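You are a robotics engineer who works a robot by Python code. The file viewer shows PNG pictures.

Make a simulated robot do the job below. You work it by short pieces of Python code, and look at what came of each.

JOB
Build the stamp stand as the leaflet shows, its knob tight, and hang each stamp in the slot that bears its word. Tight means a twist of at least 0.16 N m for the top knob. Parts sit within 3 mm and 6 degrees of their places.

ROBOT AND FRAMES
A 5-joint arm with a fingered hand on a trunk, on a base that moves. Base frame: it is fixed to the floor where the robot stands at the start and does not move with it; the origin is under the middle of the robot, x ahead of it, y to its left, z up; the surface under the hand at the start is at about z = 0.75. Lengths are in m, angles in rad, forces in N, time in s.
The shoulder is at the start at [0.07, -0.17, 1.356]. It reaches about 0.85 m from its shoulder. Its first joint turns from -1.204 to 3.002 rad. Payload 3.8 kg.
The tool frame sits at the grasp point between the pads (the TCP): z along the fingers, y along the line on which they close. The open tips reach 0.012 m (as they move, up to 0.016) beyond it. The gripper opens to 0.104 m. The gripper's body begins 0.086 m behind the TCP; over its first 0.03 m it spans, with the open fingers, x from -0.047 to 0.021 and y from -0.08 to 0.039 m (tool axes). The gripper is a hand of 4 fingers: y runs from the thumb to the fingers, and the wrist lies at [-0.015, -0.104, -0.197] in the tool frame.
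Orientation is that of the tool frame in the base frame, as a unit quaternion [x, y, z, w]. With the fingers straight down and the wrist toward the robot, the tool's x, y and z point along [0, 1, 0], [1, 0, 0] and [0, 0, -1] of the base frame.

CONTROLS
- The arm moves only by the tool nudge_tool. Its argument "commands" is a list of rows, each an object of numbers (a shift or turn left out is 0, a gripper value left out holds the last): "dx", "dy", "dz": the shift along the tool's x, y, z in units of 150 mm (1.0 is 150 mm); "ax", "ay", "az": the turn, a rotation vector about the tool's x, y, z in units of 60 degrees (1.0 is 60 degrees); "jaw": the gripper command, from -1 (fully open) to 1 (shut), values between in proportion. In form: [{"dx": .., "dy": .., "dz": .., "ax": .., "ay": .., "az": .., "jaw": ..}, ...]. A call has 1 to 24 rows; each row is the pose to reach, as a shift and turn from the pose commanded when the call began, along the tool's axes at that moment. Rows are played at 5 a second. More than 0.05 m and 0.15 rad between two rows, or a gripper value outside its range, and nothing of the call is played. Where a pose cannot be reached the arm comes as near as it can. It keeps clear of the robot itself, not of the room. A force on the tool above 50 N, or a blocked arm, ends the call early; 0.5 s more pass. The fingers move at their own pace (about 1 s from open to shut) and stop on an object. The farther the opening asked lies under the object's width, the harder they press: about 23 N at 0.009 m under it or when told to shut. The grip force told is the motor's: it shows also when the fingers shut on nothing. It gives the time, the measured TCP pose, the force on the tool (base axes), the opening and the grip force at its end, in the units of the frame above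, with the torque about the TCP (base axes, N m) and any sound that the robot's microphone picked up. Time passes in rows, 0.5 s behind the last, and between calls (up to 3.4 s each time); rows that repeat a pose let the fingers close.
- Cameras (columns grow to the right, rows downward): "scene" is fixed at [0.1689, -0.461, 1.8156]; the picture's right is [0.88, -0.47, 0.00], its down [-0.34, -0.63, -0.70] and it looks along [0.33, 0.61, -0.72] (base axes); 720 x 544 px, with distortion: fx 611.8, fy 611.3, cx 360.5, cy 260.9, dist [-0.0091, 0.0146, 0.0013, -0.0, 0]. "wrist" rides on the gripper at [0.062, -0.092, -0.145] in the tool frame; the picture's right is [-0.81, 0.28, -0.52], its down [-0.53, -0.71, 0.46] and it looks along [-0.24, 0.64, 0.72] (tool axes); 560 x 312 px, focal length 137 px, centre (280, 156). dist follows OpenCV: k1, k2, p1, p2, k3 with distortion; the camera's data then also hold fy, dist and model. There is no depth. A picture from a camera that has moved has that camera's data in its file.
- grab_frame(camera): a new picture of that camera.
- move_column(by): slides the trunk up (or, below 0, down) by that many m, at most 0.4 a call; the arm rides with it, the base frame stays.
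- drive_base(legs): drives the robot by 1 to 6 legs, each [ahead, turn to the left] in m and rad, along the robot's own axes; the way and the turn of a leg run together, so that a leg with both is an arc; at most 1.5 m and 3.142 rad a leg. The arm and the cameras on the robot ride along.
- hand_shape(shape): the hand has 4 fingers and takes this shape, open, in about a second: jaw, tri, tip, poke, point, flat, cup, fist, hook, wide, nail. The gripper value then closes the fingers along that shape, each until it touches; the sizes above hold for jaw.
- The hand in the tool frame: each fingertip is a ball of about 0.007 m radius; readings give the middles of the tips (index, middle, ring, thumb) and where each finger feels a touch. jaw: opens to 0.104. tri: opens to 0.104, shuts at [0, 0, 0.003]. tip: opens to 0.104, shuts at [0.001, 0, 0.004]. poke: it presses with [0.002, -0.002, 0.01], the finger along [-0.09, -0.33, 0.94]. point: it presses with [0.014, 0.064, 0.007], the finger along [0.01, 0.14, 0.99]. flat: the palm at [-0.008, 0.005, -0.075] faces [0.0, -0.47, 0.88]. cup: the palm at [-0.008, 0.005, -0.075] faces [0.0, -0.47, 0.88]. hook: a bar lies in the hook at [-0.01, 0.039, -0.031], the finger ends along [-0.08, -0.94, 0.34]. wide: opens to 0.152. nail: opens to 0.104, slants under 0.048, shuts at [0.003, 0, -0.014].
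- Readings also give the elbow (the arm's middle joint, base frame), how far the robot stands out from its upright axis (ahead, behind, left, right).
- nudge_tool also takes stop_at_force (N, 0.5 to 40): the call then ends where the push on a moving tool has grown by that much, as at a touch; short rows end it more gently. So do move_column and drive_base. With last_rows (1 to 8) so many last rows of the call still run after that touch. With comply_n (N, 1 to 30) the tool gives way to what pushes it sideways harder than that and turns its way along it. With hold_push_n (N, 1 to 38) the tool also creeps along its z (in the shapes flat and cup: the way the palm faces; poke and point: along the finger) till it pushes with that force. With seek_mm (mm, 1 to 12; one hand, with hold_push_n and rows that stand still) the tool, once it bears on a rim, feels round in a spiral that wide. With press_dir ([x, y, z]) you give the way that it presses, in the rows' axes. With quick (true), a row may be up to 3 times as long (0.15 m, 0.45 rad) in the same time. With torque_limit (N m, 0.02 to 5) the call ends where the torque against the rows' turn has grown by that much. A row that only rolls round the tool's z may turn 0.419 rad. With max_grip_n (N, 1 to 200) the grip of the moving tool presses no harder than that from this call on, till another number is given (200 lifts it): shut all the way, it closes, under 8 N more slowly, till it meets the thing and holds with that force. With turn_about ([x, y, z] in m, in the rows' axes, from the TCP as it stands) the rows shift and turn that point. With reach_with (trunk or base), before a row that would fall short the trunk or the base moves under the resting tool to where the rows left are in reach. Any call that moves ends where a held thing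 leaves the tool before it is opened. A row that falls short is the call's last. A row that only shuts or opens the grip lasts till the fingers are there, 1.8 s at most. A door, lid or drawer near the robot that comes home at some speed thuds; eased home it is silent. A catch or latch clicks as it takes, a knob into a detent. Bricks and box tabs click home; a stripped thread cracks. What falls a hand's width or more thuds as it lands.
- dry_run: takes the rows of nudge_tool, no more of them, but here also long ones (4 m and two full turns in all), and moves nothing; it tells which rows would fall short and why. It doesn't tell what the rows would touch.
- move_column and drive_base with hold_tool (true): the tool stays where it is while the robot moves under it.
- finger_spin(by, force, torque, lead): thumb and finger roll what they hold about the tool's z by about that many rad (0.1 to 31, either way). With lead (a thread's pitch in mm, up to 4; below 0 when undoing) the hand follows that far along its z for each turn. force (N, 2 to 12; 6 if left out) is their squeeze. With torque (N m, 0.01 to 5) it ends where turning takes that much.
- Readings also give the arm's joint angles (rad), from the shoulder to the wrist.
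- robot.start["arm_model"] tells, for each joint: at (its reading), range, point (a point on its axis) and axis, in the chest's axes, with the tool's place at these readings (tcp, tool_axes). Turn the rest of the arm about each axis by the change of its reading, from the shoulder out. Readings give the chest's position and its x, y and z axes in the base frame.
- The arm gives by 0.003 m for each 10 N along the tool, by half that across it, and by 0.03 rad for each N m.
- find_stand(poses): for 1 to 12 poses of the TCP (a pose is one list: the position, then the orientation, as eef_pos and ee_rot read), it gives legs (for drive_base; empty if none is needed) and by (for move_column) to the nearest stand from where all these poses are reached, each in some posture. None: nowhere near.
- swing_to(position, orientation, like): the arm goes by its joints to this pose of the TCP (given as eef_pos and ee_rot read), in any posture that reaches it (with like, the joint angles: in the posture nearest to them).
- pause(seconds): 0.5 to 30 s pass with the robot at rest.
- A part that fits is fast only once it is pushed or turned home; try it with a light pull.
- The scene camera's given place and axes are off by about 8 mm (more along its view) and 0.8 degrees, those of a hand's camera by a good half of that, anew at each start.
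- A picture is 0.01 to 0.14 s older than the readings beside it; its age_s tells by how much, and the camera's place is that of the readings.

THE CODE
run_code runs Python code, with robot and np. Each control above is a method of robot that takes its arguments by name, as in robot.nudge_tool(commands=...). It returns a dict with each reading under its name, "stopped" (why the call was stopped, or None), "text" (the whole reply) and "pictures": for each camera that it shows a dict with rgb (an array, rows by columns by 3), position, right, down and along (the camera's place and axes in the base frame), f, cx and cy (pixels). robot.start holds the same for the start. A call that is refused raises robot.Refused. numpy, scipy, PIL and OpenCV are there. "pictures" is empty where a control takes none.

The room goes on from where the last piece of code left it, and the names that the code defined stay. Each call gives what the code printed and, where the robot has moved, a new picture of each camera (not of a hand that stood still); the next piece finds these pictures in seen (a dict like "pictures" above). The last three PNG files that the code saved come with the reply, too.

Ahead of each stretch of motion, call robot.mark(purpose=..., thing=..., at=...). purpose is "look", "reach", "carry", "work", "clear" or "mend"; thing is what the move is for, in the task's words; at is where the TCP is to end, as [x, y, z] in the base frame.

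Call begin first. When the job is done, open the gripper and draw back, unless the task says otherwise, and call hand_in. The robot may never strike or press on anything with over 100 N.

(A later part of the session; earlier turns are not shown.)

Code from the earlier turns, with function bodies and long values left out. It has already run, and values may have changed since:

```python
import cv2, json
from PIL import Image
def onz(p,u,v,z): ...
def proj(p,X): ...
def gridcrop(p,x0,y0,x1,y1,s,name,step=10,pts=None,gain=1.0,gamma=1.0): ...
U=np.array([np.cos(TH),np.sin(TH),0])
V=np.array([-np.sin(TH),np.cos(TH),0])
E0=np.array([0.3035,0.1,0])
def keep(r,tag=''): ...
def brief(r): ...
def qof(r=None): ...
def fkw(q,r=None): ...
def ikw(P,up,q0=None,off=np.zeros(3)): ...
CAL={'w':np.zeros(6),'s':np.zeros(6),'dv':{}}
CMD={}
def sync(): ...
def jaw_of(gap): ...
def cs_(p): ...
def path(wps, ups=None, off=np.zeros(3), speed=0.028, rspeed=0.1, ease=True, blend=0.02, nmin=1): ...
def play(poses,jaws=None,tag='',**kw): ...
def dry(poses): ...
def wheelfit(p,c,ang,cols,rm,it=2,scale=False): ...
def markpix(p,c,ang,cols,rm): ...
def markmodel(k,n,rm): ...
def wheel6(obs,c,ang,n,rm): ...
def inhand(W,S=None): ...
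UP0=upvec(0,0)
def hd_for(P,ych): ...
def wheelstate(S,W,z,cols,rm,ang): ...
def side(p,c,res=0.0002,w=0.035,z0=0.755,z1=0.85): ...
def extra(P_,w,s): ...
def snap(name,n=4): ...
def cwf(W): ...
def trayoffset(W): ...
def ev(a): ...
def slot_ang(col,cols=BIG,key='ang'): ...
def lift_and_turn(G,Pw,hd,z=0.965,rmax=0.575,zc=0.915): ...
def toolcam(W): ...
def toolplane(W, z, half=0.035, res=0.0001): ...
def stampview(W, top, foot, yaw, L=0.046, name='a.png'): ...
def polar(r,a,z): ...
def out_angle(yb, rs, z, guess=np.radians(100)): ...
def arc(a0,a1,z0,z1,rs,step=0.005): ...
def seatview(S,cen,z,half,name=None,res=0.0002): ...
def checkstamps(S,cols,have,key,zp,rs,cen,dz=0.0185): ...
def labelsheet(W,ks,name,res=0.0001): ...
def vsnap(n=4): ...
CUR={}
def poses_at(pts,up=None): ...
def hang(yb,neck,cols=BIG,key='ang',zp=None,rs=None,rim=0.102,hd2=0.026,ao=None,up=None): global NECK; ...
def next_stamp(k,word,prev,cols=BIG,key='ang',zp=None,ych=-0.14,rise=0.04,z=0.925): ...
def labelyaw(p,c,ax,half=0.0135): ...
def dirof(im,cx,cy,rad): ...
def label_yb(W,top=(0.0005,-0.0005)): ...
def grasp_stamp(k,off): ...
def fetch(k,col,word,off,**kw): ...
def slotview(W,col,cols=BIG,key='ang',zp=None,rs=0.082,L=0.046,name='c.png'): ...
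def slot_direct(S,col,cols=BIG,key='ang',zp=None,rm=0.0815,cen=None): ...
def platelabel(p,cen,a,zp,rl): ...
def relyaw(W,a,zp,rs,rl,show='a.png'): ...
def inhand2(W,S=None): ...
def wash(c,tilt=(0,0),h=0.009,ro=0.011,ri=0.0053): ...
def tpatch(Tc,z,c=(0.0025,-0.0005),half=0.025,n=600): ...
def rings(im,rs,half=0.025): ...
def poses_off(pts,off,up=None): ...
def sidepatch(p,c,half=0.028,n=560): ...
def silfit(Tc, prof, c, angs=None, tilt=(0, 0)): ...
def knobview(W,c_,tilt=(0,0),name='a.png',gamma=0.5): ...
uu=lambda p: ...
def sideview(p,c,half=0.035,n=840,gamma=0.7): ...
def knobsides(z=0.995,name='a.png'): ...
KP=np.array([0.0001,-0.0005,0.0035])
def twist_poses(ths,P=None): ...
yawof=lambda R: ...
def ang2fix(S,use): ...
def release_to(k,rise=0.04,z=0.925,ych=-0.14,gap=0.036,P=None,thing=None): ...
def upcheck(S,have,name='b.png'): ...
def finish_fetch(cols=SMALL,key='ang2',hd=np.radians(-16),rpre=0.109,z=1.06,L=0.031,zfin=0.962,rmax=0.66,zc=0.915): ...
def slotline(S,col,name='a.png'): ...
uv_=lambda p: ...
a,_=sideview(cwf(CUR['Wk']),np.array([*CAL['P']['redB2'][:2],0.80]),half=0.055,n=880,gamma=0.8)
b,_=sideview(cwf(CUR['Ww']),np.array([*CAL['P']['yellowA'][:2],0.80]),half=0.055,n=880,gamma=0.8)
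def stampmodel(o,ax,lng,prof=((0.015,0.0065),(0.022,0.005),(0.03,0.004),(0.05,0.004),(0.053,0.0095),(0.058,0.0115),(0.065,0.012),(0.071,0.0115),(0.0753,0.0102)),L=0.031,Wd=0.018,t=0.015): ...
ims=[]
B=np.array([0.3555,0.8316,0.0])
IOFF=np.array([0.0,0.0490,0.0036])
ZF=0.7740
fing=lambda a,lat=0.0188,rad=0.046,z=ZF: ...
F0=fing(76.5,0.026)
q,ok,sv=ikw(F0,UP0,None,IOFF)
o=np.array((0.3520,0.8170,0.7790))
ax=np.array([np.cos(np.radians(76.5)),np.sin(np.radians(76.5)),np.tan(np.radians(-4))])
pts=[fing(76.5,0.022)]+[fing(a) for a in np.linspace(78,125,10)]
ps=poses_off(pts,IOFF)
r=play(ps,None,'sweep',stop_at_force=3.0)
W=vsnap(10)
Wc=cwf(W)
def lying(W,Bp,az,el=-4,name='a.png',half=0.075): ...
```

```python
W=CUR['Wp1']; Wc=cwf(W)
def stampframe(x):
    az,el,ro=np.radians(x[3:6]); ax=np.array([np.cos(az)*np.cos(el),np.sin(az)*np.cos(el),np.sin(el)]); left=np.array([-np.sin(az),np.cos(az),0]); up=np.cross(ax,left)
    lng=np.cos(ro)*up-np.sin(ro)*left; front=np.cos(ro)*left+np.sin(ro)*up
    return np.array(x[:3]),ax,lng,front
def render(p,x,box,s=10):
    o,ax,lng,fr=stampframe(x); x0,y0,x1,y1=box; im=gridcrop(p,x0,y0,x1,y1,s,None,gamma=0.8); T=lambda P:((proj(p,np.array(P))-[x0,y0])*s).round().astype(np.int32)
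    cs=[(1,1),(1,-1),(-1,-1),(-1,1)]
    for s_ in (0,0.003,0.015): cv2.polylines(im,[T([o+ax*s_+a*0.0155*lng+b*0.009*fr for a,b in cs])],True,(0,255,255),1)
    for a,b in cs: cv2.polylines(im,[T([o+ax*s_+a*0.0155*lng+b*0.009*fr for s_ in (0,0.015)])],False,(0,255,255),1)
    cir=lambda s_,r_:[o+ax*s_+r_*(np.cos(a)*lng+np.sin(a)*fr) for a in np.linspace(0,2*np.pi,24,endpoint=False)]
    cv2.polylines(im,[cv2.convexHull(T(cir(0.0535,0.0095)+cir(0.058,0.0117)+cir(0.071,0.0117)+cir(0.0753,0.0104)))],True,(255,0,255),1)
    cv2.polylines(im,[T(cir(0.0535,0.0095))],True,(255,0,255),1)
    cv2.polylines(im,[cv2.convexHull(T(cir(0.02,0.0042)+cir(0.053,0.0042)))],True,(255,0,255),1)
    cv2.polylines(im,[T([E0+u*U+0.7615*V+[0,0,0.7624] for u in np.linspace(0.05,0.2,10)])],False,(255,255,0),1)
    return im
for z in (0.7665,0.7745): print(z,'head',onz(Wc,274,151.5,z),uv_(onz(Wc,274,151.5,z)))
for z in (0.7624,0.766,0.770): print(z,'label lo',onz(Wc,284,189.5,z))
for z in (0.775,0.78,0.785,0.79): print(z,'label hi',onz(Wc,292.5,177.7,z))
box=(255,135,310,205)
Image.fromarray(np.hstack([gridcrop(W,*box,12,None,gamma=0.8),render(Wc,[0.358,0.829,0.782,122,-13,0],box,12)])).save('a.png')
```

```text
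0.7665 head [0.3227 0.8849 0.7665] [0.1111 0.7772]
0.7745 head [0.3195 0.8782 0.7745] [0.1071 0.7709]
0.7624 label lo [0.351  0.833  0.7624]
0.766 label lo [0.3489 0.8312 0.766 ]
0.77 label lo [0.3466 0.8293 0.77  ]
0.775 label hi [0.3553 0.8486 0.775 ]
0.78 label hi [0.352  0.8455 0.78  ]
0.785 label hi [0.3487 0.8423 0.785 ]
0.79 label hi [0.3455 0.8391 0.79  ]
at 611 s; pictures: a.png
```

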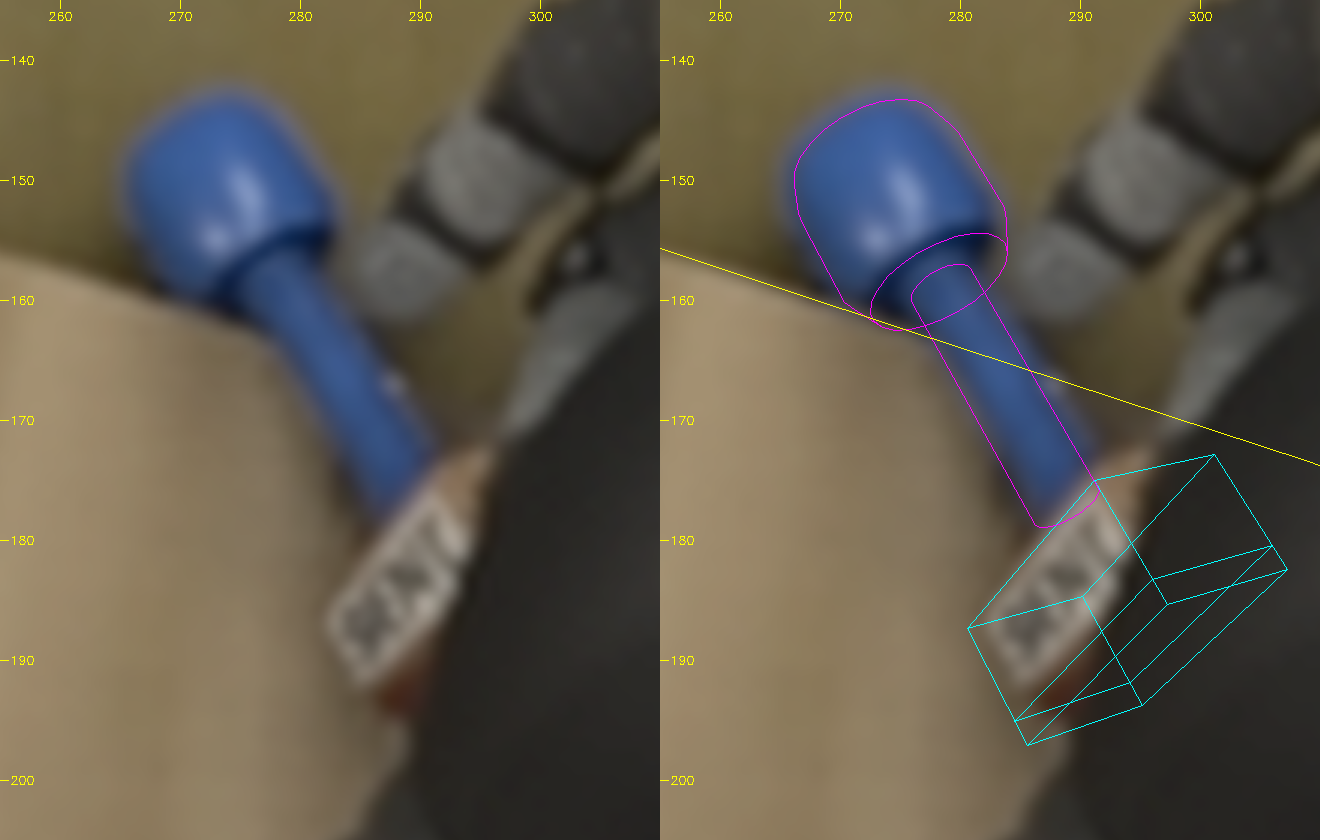

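```python
H=np.array([0.3220,0.8865,0.0]); TOFF2=np.array([0.0,-0.0378,0.0030])
thumb=lambda a,lat=0.0165,rad=0.060,z=0.7742:H-rad*ev(np.radians(a))+lat*ev(np.radians(a+90))+[0,0,z]
for a in (122,150,175):
    q,ok,sv=ikw(thumb(a),UP0,None,TOFF2); p,R=fkw(q); print(a,ok,q.round(2),thumb(a),uv_(thumb(a)),'index',p+R@[0,0.037,0.003])
tp=CMD['p']+CMD['R']@TOFF2; print(tp)
t0=thumb(122,0.024)
pts=[tp+(t0-tp)*s for s in (0.3,0.65,1.0)]+[thumb(122,0.019)]+[thumb(a) for a in np.linspace(124,148,7)]
ps=poses_off(pts,TOFF2); print([np.round(p+R@[0,0.037,0.003],3).tolist() for p,R in ps[:4]]); dry(ps)
```

```text
122 True [ 0.85 -0.07  0.47 -0.68 -0.08] [0.3398 0.8269 0.7742] [0.1213 0.7176] index [0.3534 0.9004 0.7742]
150 False [ 0.92 -0.04  0.35 -0.62 -0.04] [0.3657 0.8422 0.7742] [0.1488 0.7298] index [0.3806 0.9034 0.7805]
175 False [ 0.94 -0.03  0.35 -0.64 -0.03] [0.3803 0.8648 0.7742] [0.166  0.7506] index [0.3916 0.9062 0.7905]
[0.3299 0.7945 0.7746]
Traceback (most recent call last):
  File "code142", line 9, in <module>
    ps=poses_off(pts,TOFF2); print([np.round(p+R@[0,0.037,0.003],3).tolist() for p,R in ps[:4]]); dry(ps)
  File "code94", line 5, in poses_off
    q,ok,sv=ikw(np.array(p,float),UP0 if up is None else up,q,off); assert ok; out.append(fkw(q))
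                                                                           ^^
AssertionError
at 611 s; pictures: none, as the robot has not moved
```

```python
upP=lambda p:np.array([0,np.sin(np.radians(p)),-np.cos(np.radians(p))])
for a in (122,150,175):
    q,ok,sv=ikw(thumb(a,z=0.7745),upP(15),None,TOFF2); p,R=fkw(q); print(a,ok,q.round(2),'index',p+R@[0,0.037,0.003])
t0=thumb(122,0.025,z=0.777)
pts=[tp+(t0-tp)*s+[0,0,0.002] for s in (0.2,0.5,0.8)]+[t0,thumb(122,0.020,z=0.7748)]+[thumb(a,z=0.7745) for a in np.linspace(123,148,7)]
pit=[3,7.5,12,15]+[15]*8
q=qof(); ps=[]
for X,p_ in zip(pts,pit):
    q,ok,sv=ikw(X,upP(p_),q,TOFF2); assert ok; ps.append(fkw(q))
dry(ps)
r=play(ps,jaw_of(0.06),'push block',stop_at_force=3.0); print(r['fingertips'])
W=vsnap(10); CUR['Wp2']=W; Wc=cwf(W)
box=(240,135,315,225)
Image.fromarray(np.hstack([gridcrop(W,*box,10,None,gamma=0.8),render(Wc,[*(H-0.068*ev(np.radians(148)))[:2],0.782,148,-13,0],box,10)])).save('a.png')
```

```text
122 True [ 0.58 -0.07  0.88 -0.56 -0.08] index [0.3548 0.8976 0.7939]
150 True [ 0.69 -0.04  0.69 -0.48 -0.04] index [0.3833 0.9123 0.7939]
175 False [ 1.04 -0.03  0.03 -0.11 -0.02] index [0.4032 0.9477 0.8213]
dry: every row is in reach
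t 614.1 pos [0.3733, 0.8748, 0.7854] up_tool [ 0.     0.26  -0.966] yaw 75.9 F [-0.3, -0.3, 0.6] T [0.0, 0.04, 0.01] gap 0.0599 grip 0.0 stopped None
[[-0.0008, 0.0366, 0.0036], [-0.0092, -0.0043, -0.0471], [-0.0252, -0.0074, -0.0548], [-0.0003, -0.0377, 0.0024]]
at 614 s; pictures: scene, wrist, a.png
```

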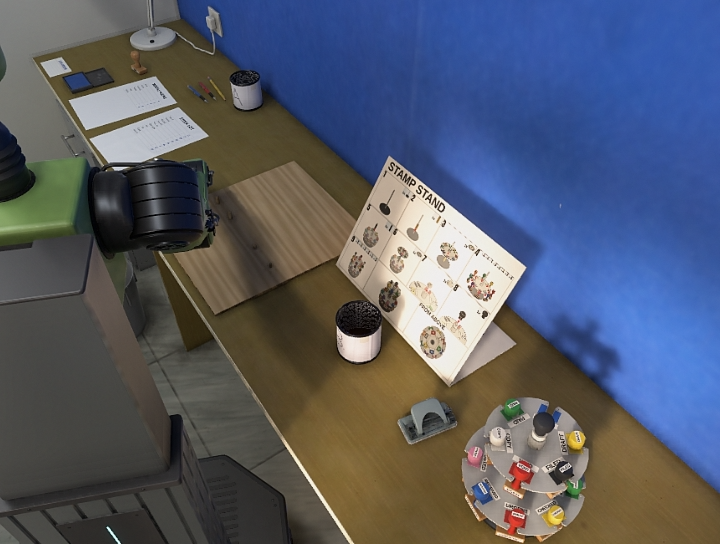

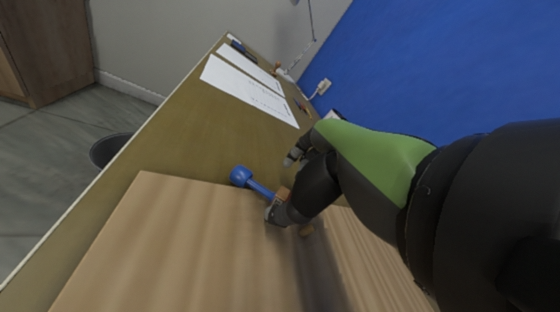

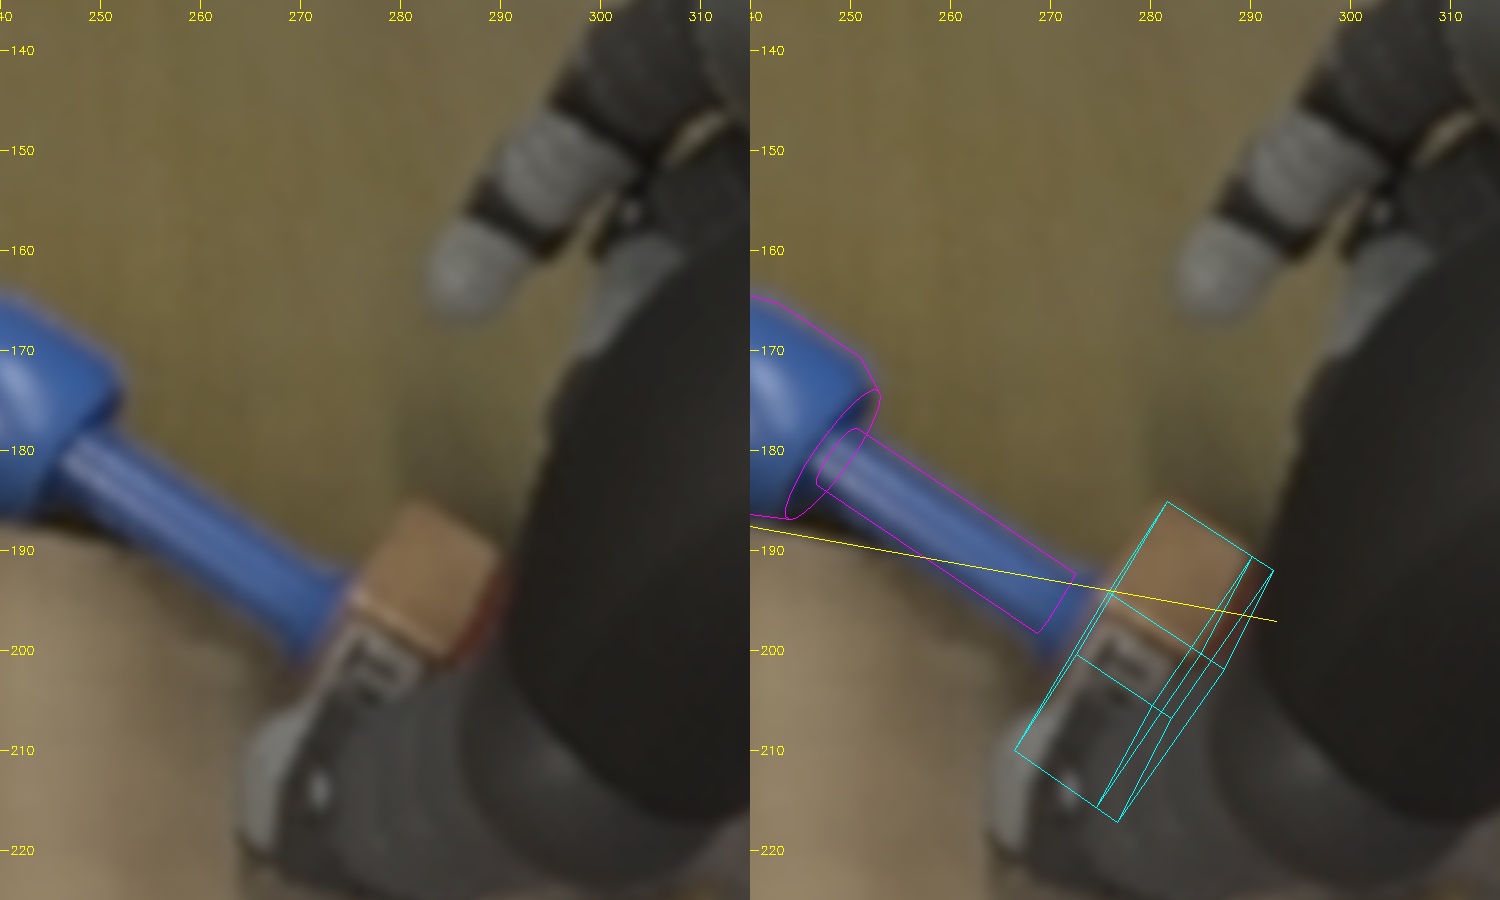

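```python
ps=poses_off([thumb(a,z=0.7745) for a in (151,154.5,158)],TOFF2,upP(15)); dry(ps)
r=play(ps,None,'push block',stop_at_force=3.0)
W=vsnap(12); CUR['Wp3']=W; Wc=cwf(W)
box=(215,150,305,230); XS=[*(H-0.068*ev(np.radians(158)))[:2],0.782,158,-13,0]
Image.fromarray(np.hstack([gridcrop(W,*box,9,None,gamma=0.8),render(Wc,XS,box,9)])).save('a.png')
o,ax,lng,fr=stampframe(XS); HC=o+0.0645*ax; print(HC,uv_(HC))
def upTP(th,p):
    th,p=np.radians([th,p]); return np.array([np.sin(th)*np.cos(p),np.sin(p),-np.cos(th)*np.cos(p)])
for dz in (0,0.04,0.06,0.08):
    for th in (6,10):
        q,ok,sv=ikw(HC+[0,0,dz+0.001],upTP(th,-7),None,KP); p,R=fkw(q); print(dz,th,ok,q.round(2),'yaw %.1f'%yawof(R))
```

```text
dry: every row is in reach
t 615.0 pos [0.3804, 0.8828, 0.7859] up_tool [-0.003  0.26  -0.966] yaw 75.7 F [0.3, 0.0, 0.2] T [0.0, -0.04, -0.02] gap 0.0599 grip 0.1 stopped None
[0.3268 0.8846 0.7675] [0.1151 0.7764]
0 6 False [ 1.06 -0.09  0.08 -0.61  0.12] yaw 72.3
0 10 False [ 1.05 -0.08  0.08 -0.58  0.26] yaw 65.6
0.04 6 False [ 0.99 -0.09  0.35 -0.81  0.11] yaw 72.9
0.04 10 False [ 1.13 -0.09  0.03 -0.61  0.27] yaw 65.6
0.06 6 False [ 1.13 -0.09  0.1  -0.71  0.13] yaw 72.3
0.06 10 True [ 0.98 -0.09  0.41 -0.85  0.24] yaw 66.4
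0.08 6 True [ 0.99 -0.1   0.48 -0.94  0.1 ] yaw 73.3
0.08 10 True [ 0.94 -0.09  0.57 -0.97  0.24] yaw 66.7
at 615 s; pictures: scene, wrist, a.png
```

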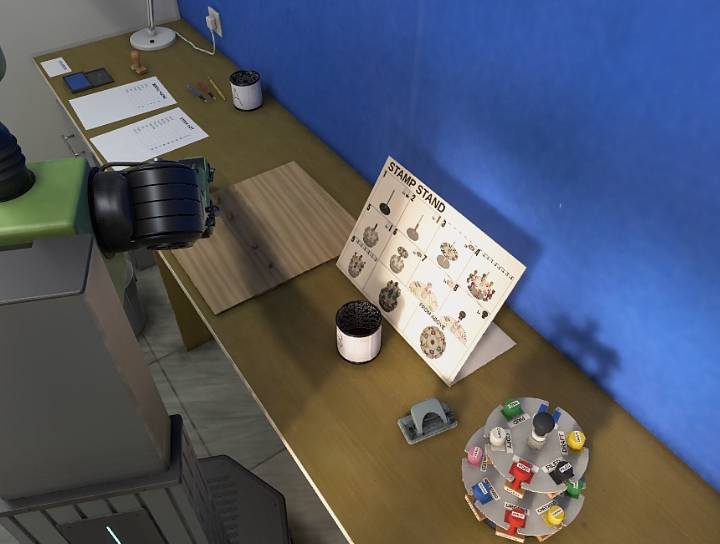

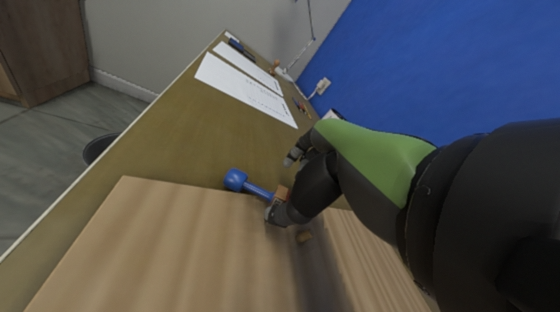

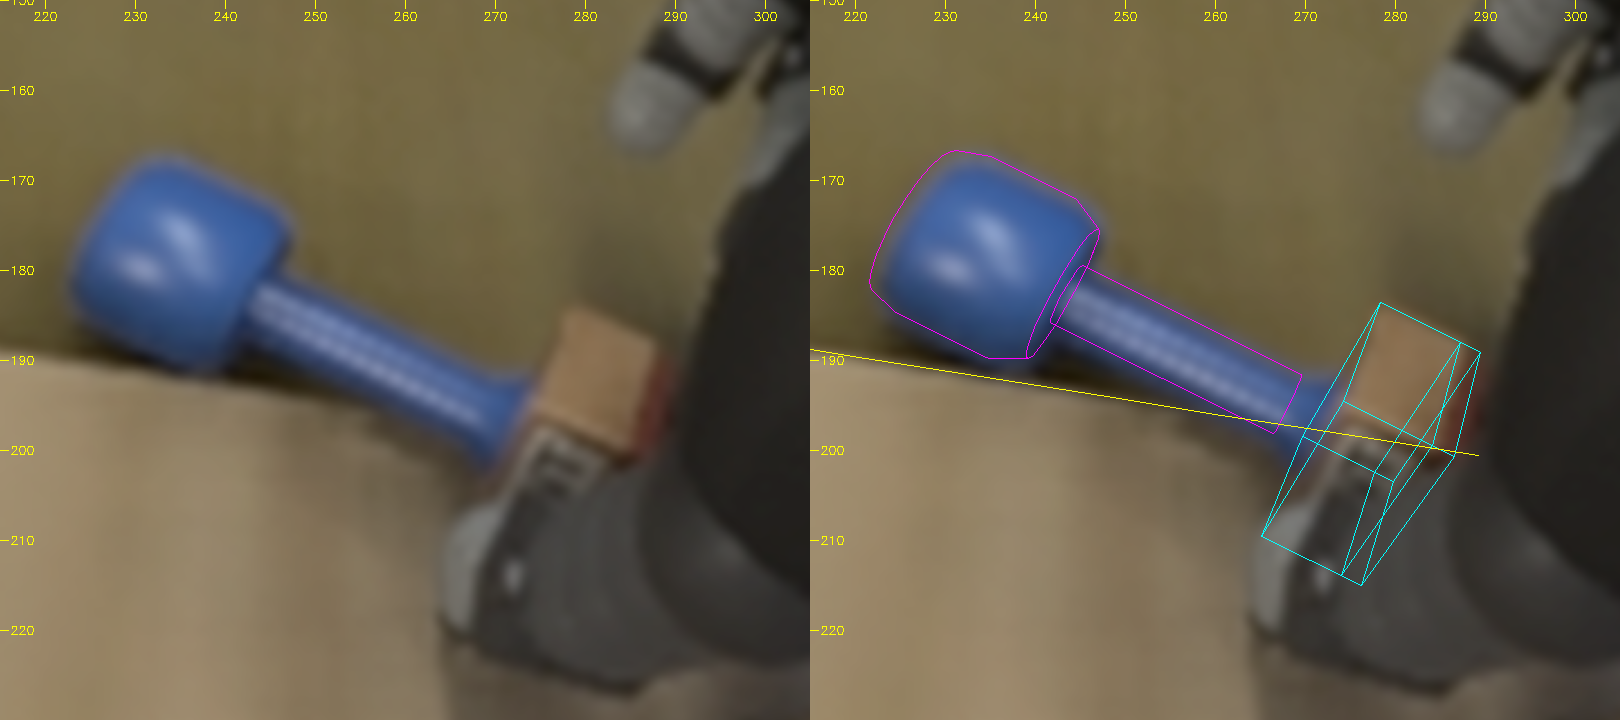

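```python
HC=np.array([0.3272,0.8836,0.7675]); KP2=np.array([0.0,-0.0003,0.0035]); UPG=upTP(9,-7)
robot.mark(purpose='mend',thing='SENT stamp',at=[0.327,0.884,0.772])
p0=CMD['p']+CMD['R']@KP2; back=0.006*ev(np.radians(248))
ps=path([p0+back+[0,0,0.004],p0+back*2+[0,0,0.045],HC+[0,0,0.14]],[upP(15),upP(13),UPG],KP2,speed=0.024,blend=0.006); print(len(ps)); dry(ps)
n=len(ps); r=play(ps,[None]*3+[jaw_of(0.036)]*(n-3),'over head')
if not r['stopped']:
    r=keep(robot.move_column(by=-0.10),'column'); sync(); brief(r); print(r['chest position'],r['joint angles'],r['fingertips'])
W=vsnap(12); CUR['Wp4']=W; Wc=cwf(W); print(CMD['p']+CMD['R']@KP2)
XS=[XS[0]+0.0004,XS[1]-0.001,0.782,158,-13,0]
box=(245,150,325,230)
Image.fromarray(np.hstack([gridcrop(W,*box,10,None,gamma=0.8),render(Wc,XS,box,10)])).save('a.png')
```

```text
8
dry: every row is in reach
t 617.1 pos [0.3273, 0.8825, 0.9097] up_tool [ 0.155 -0.119 -0.981] yaw 68.6 F [0.1, -0.1, 0.3] T [0.01, 0.01, 0.0] gap 0.0345 grip 0.1 stopped None
t 619.0 pos [0.3284, 0.8839, 0.8098] up_tool [ 0.156 -0.117 -0.981] yaw 68.6 F [0.0, 0.6, -1.0] T [-0.01, -0.01, 0.02] gap 0.0367 grip 0.0 stopped None
[0.0402, 0.2111, 1.1768] [0.929, -0.094, 0.0, 0.796, 0.0, -1.182, 0.195] [[0.0003, 0.0248, 0.0034], [-0.0092, -0.0036, -0.0465], [-0.0247, -0.0071, -0.0553], [0.0003, -0.026, 0.0033]]
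[0.3269 0.8827 0.8049]
at 619 s; pictures: scene, wrist, a.png
```

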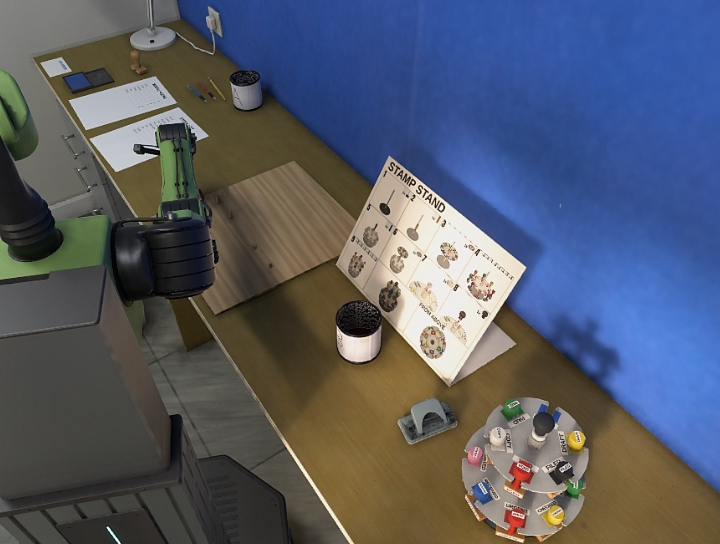

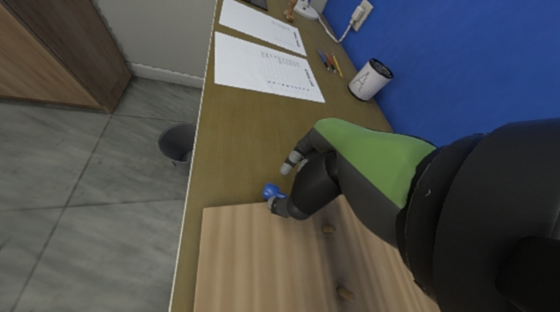

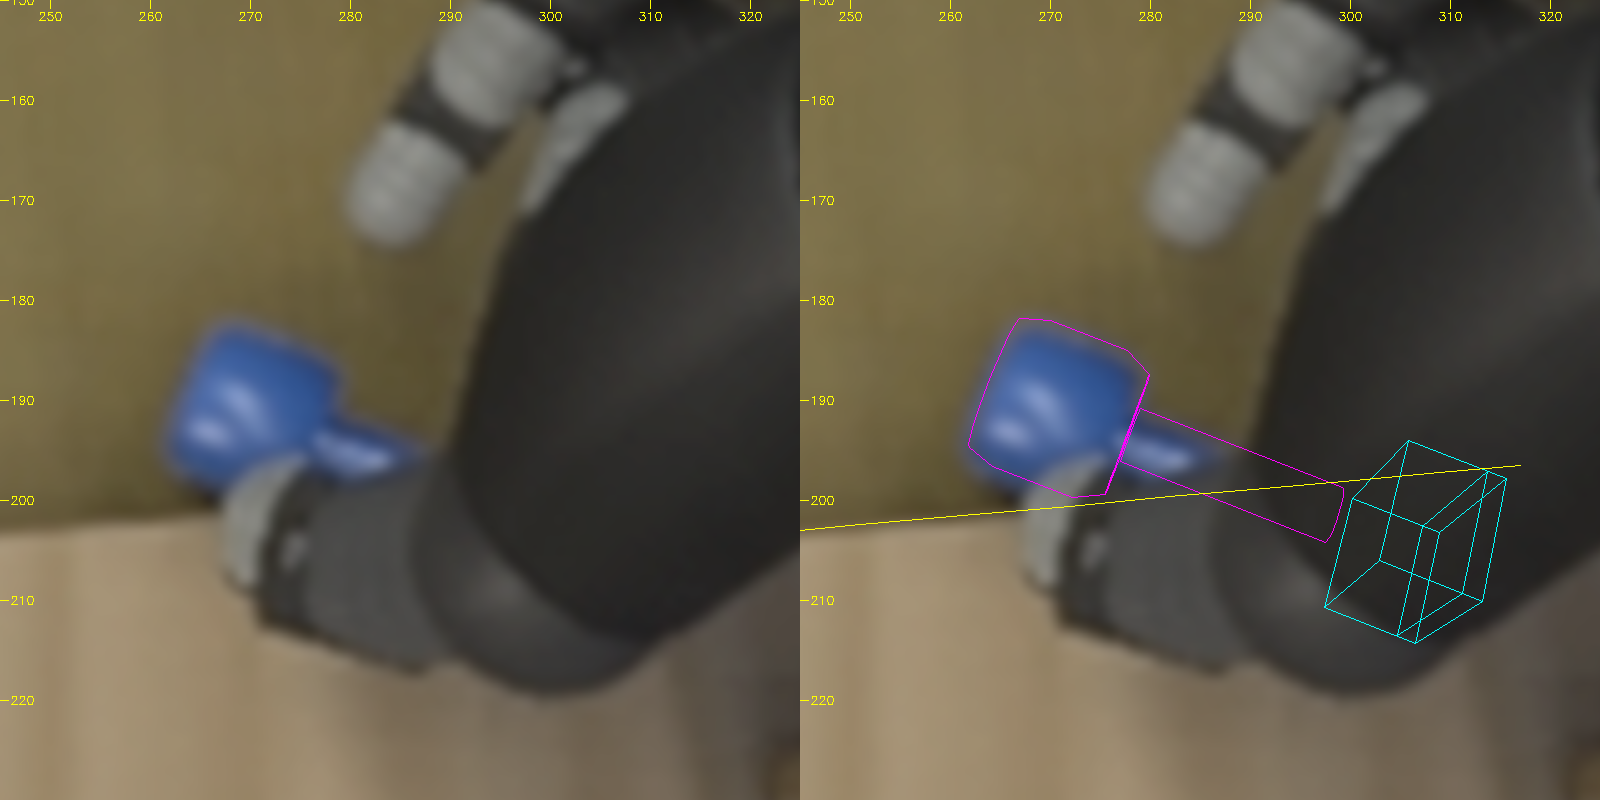

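```python
HC=np.array([0.3268,0.8832,0.7675])
ps=poses_off([HC+[0,0,dz] for dz in (0.028,0.017,0.009,0.004,0.0006)],KP2,UPG); dry(ps)
r=play(ps,None,'down to head',stop_at_force=2.0); print(r['fingertips'],CMD['p']+CMD['R']@KP2)
W=vsnap(12); CUR['Wp5']=W; Wc=cwf(W); Tc=toolcam(W)
box=(255,155,315,215)
im=render(Wc,XS,box,13); 
for t in np.array(r['fingertips'])[[0,3]].tolist()+[KP2.tolist()]: cv2.drawMarker(im,tuple(((proj(Tc,np.array(t)).ravel()-box[:2])*13).astype(int).tolist()),(255,255,0),0,14)
Image.fromarray(np.hstack([gridcrop(W,*box,13,None,gamma=0.8),im])).save('a.png')
```

```text
dry: every row is in reach
t 621.0 pos [0.3274, 0.8843, 0.7724] up_tool [ 0.159 -0.121 -0.98 ] yaw 68.3 F [-0.1, 0.6, -0.2] T [0.02, 0.02, 0.0] gap 0.0367 grip 0.1 stopped None
[[0.0003, 0.0248, 0.0034], [-0.0092, -0.0036, -0.0465], [-0.0247, -0.0071, -0.0553], [0.0003, -0.026, 0.0033]] [0.3268 0.8832 0.7681]
at 621 s; pictures: scene, wrist, a.png
```

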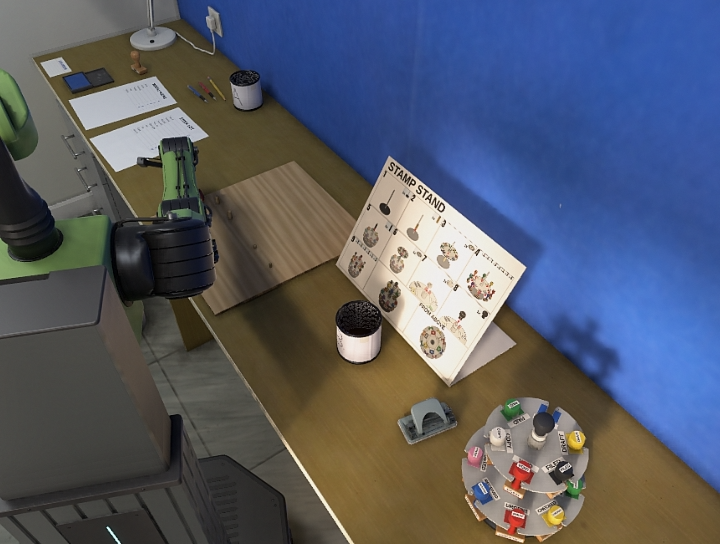

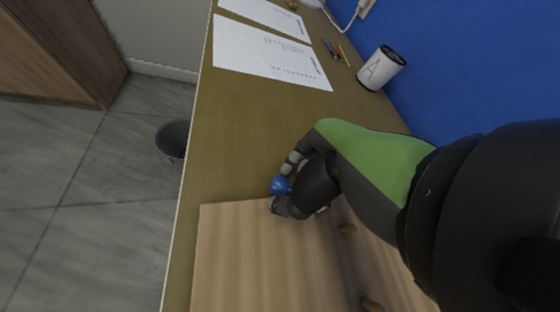

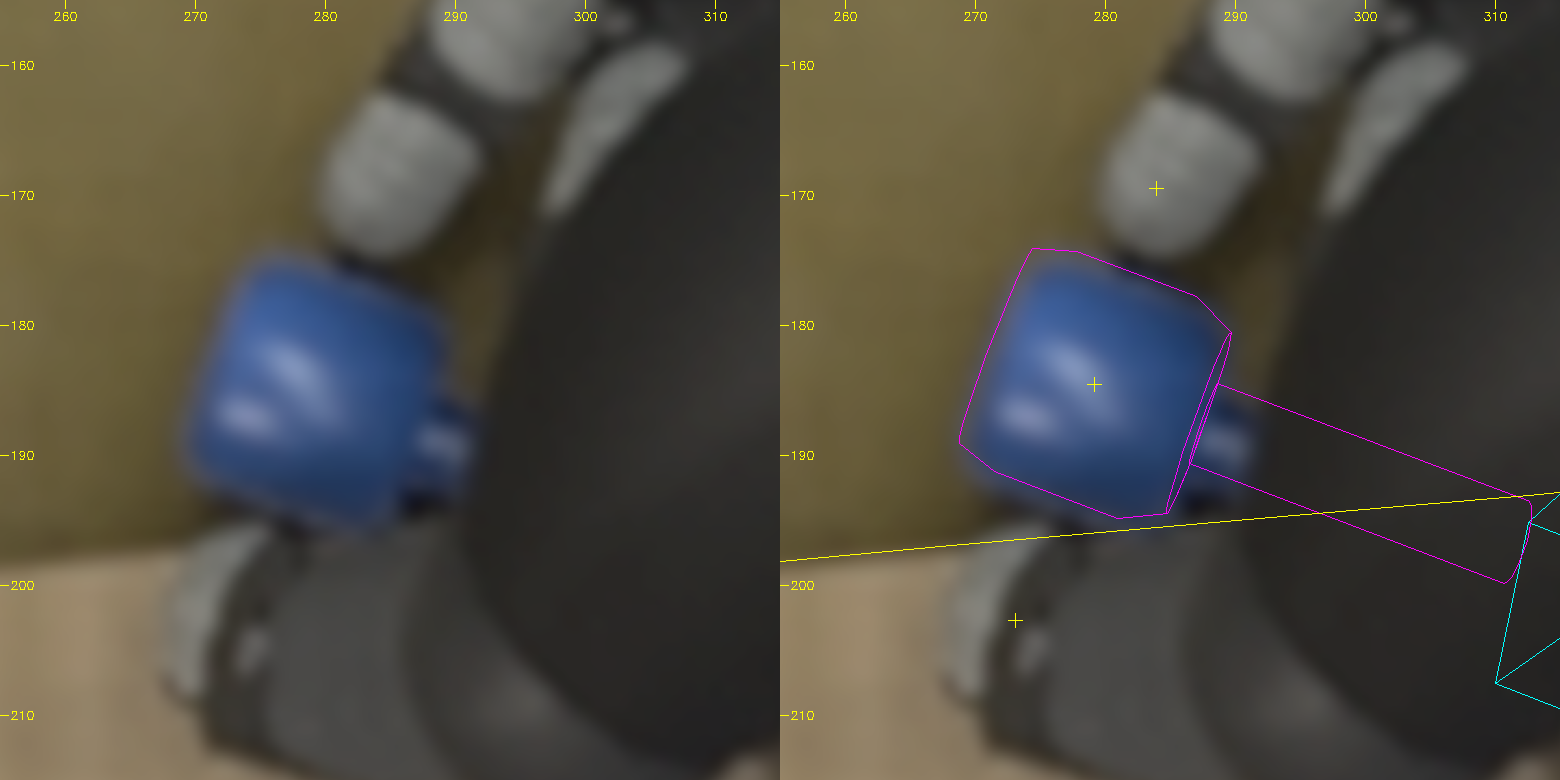

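```python
here=(CMD['p'].copy(),CMD['R'].copy())
r=play([here]*5,1.0,'pinch head',max_grip_n=6); print(r['fingertips'])
W=vsnap(12); CUR['Wp6']=W; Wc=cwf(W); Tc=toolcam(W)
im=render(Wc,XS,box,13); 
for t in np.array(r['fingertips'])[[0,3]].tolist()+[KP2.tolist()]: cv2.drawMarker(im,tuple(((proj(Tc,np.array(t)).ravel()-box[:2])*13).astype(int).tolist()),(255,255,0),0,14)
Image.fromarray(np.hstack([gridcrop(W,*box,13,None,gamma=0.8),im])).save('a.png')
```

```text
t 623.5 pos [0.3281, 0.8846, 0.7723] up_tool [ 0.159 -0.119 -0.98 ] yaw 68.3 F [-0.7, 1.9, 1.0] T [0.06, 0.02, 0.0] gap 0.0176 grip 6.2 stopped None
  >> ['mean force: [0.17, 0.88, 0.14]', 'touch: [[0.0006, 0.0105, 0.0054], -, -, [-0.0005, -0.0116, 0.0041]]']
[[-0.0008, 0.0161, 0.0043], [-0.0085, -0.0034, -0.0562], [-0.025, -0.0057, -0.0649], [-0.0005, -0.017, 0.0031]]
at 623 s; pictures: scene, wrist, a.png
```

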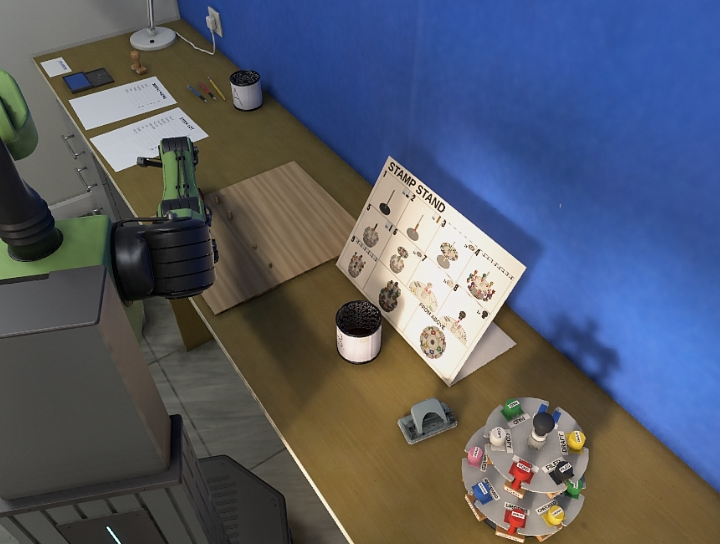

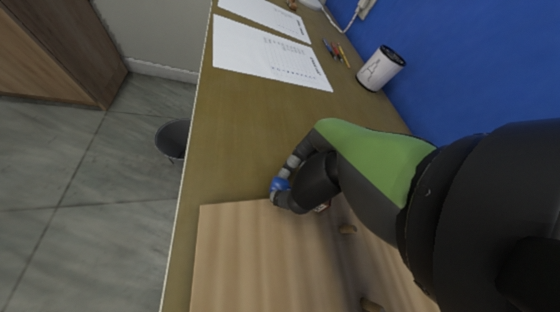

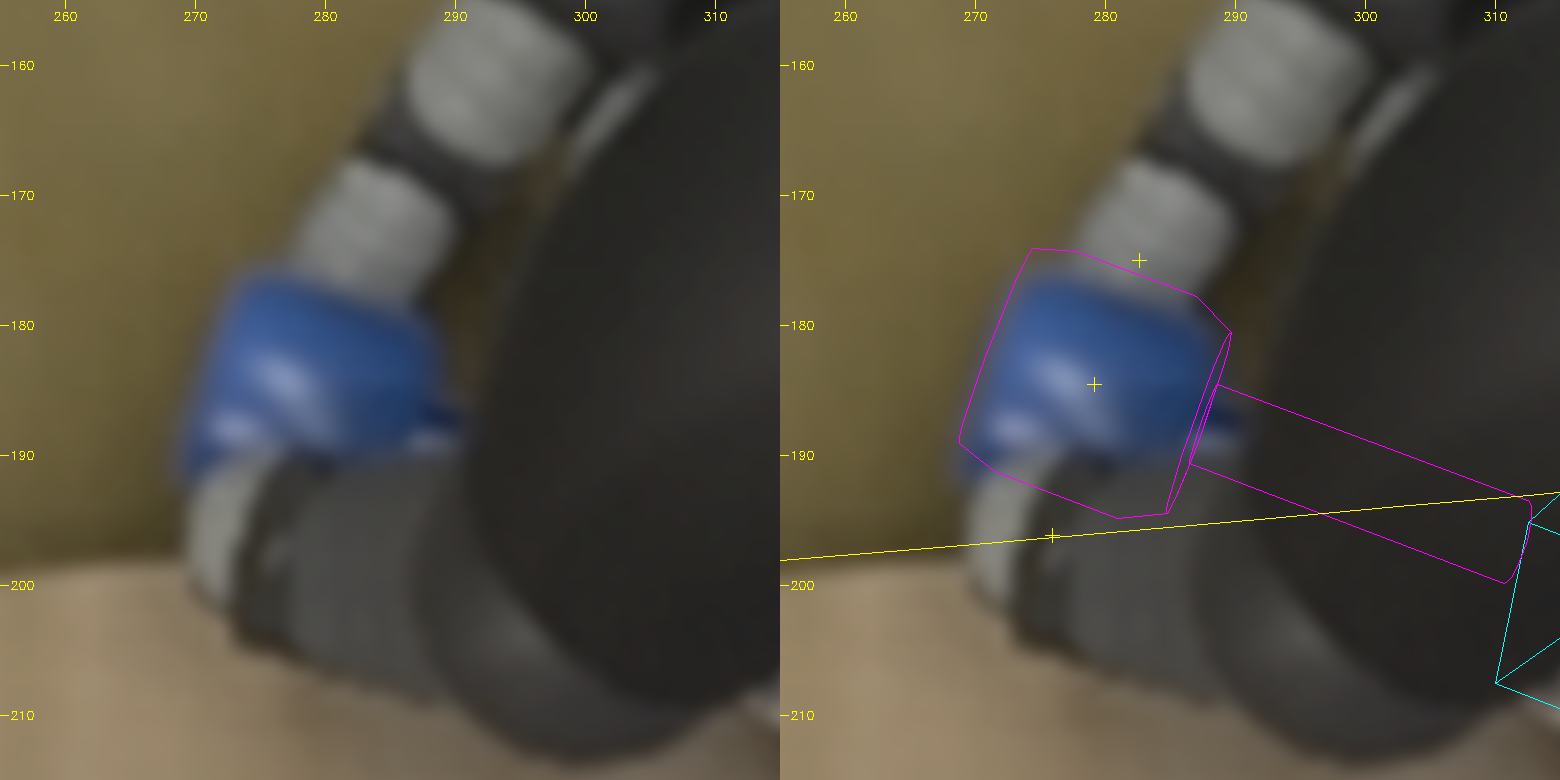

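```python
UPG=upTP(9,-9.5); HC2=np.array([0.3266,0.8828,0.7660])
ps=poses_off([HC2+[0,0,0.0008],HC2],KP2,UPG); dry(ps)
r=play([here]+ps,jaw_of(0.029),'deeper',stop_at_force=2.5)
print(CMD['p']+CMD['R']@KP2)
here=(CMD['p'].copy(),CMD['R'].copy())
r=play([here]*4,1.0,'pinch head',max_grip_n=6); print(r['fingertips'])
W=vsnap(12); CUR['Wp6']=W; Wc=cwf(W); Tc=toolcam(W)
im=render(Wc,XS,box,13); 
for t in np.array(r['fingertips'])[[0,3]].tolist()+[KP2.tolist()]: cv2.drawMarker(im,tuple(((proj(Tc,np.array(t)).ravel()-box[:2])*13).astype(int).tolist()),(255,255,0),0,14)
Image.fromarray(np.hstack([gridcrop(W,*box,13,None,gamma=0.8),im])).save('a.png')
```

```text
dry: every row is in reach
t 625.4 pos [0.3279, 0.883, 0.7691] up_tool [ 0.158 -0.165 -0.973] yaw 67.2 F [0.2, 1.0, 0.0] T [-0.01, 0.02, 0.0] gap 0.031 grip 0.0 stopped None
[0.3266 0.8828 0.766 ]
t 627.1 pos [0.3281, 0.8831, 0.7692] up_tool [ 0.156 -0.165 -0.974] yaw 67.2 F [0.1, -0.2, 0.3] T [0.02, 0.02, 0.0] gap 0.0215 grip 6.0 stopped None
  >> ['mean force: [0.12, 0.43, -0.04]', 'touch: [[0.001, 0.0123, 0.0029], -, -, [-0.0002, -0.0114, 0.0033]]']
[[0.0009, 0.0173, 0.0044], [-0.0094, -0.0036, -0.0562], [-0.0258, -0.007, -0.0643], [0.0009, -0.0174, 0.0034]]
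at 627 s; pictures: scene, wrist, a.png
```

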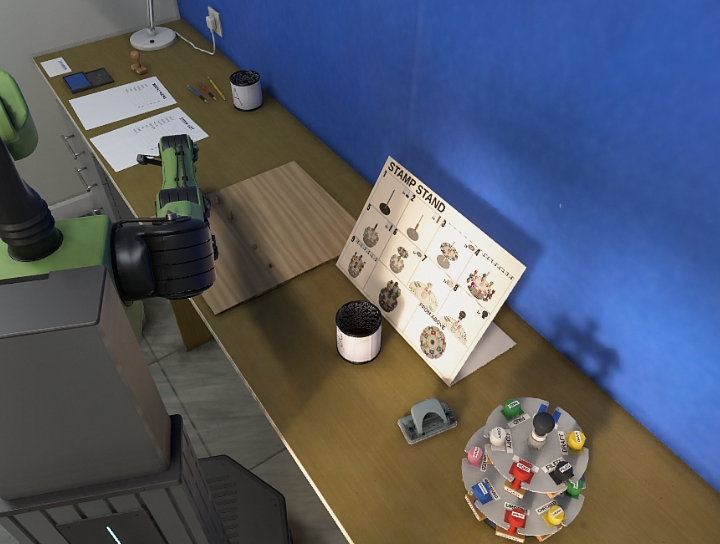

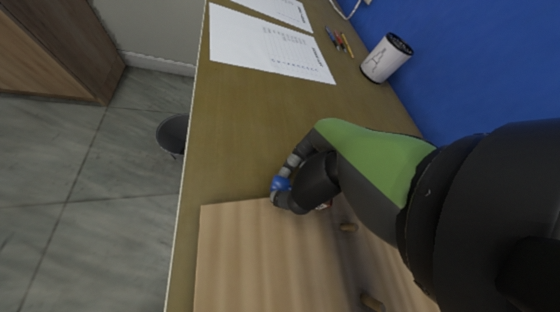

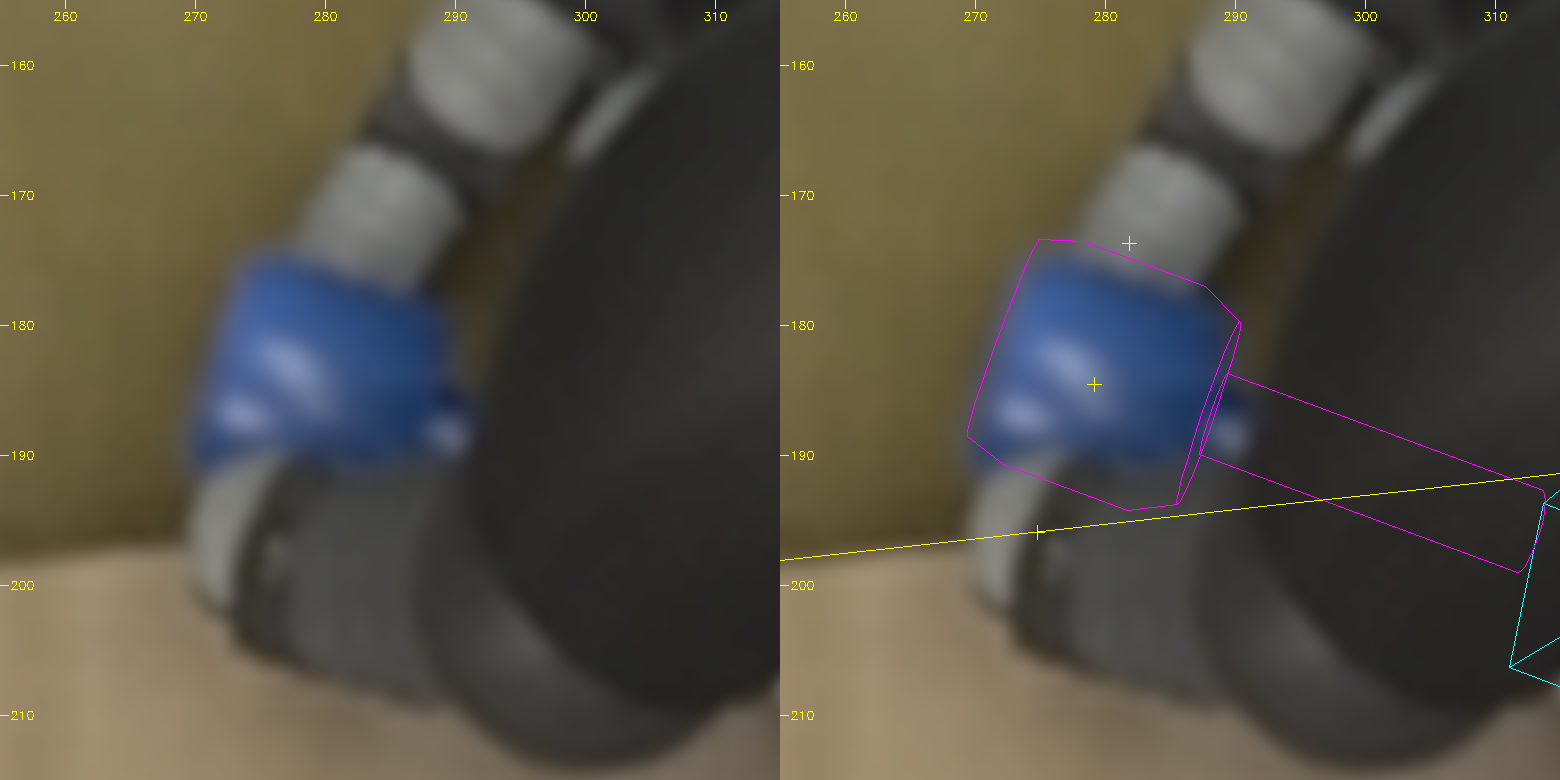

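```python
KP2=np.array([0.0005,0.0,0.0035]); p0=CMD['p']+CMD['R']@KP2
ps=path([p0+[0,0,0.035],np.array([0.325,0.83,0.845])],[UPG,upTP(12,0)],KP2,speed=0.012,blend=0.02); print(len(ps)); dry(ps)
r=play(ps,None,'lift stamp'); print(r['fingertips'])
W=vsnap(8); CUR['Wp7']=W
gridcrop(W,235,150,345,250,8,'a.png',gamma=0.8)
```

```text
10
dry: every row is in reach
t 629.6 pos [0.3271, 0.8286, 0.85] up_tool [ 0.208 -0.    -0.978] yaw 65.6 F [-0.8, -1.0, -0.5] T [0.0, 0.0, 0.01] gap 0.022 grip 5.8 stopped None
  >> ['touch: [[0.001, 0.0118, 0.003], -, -, [-0.0003, -0.0108, 0.0037]]']
[[0.0009, 0.0173, 0.0044], [-0.009, -0.0027, -0.0576], [-0.0242, -0.004, -0.0659], [0.0009, -0.0174, 0.0034]]
at 630 s; pictures: scene, wrist, a.png
```

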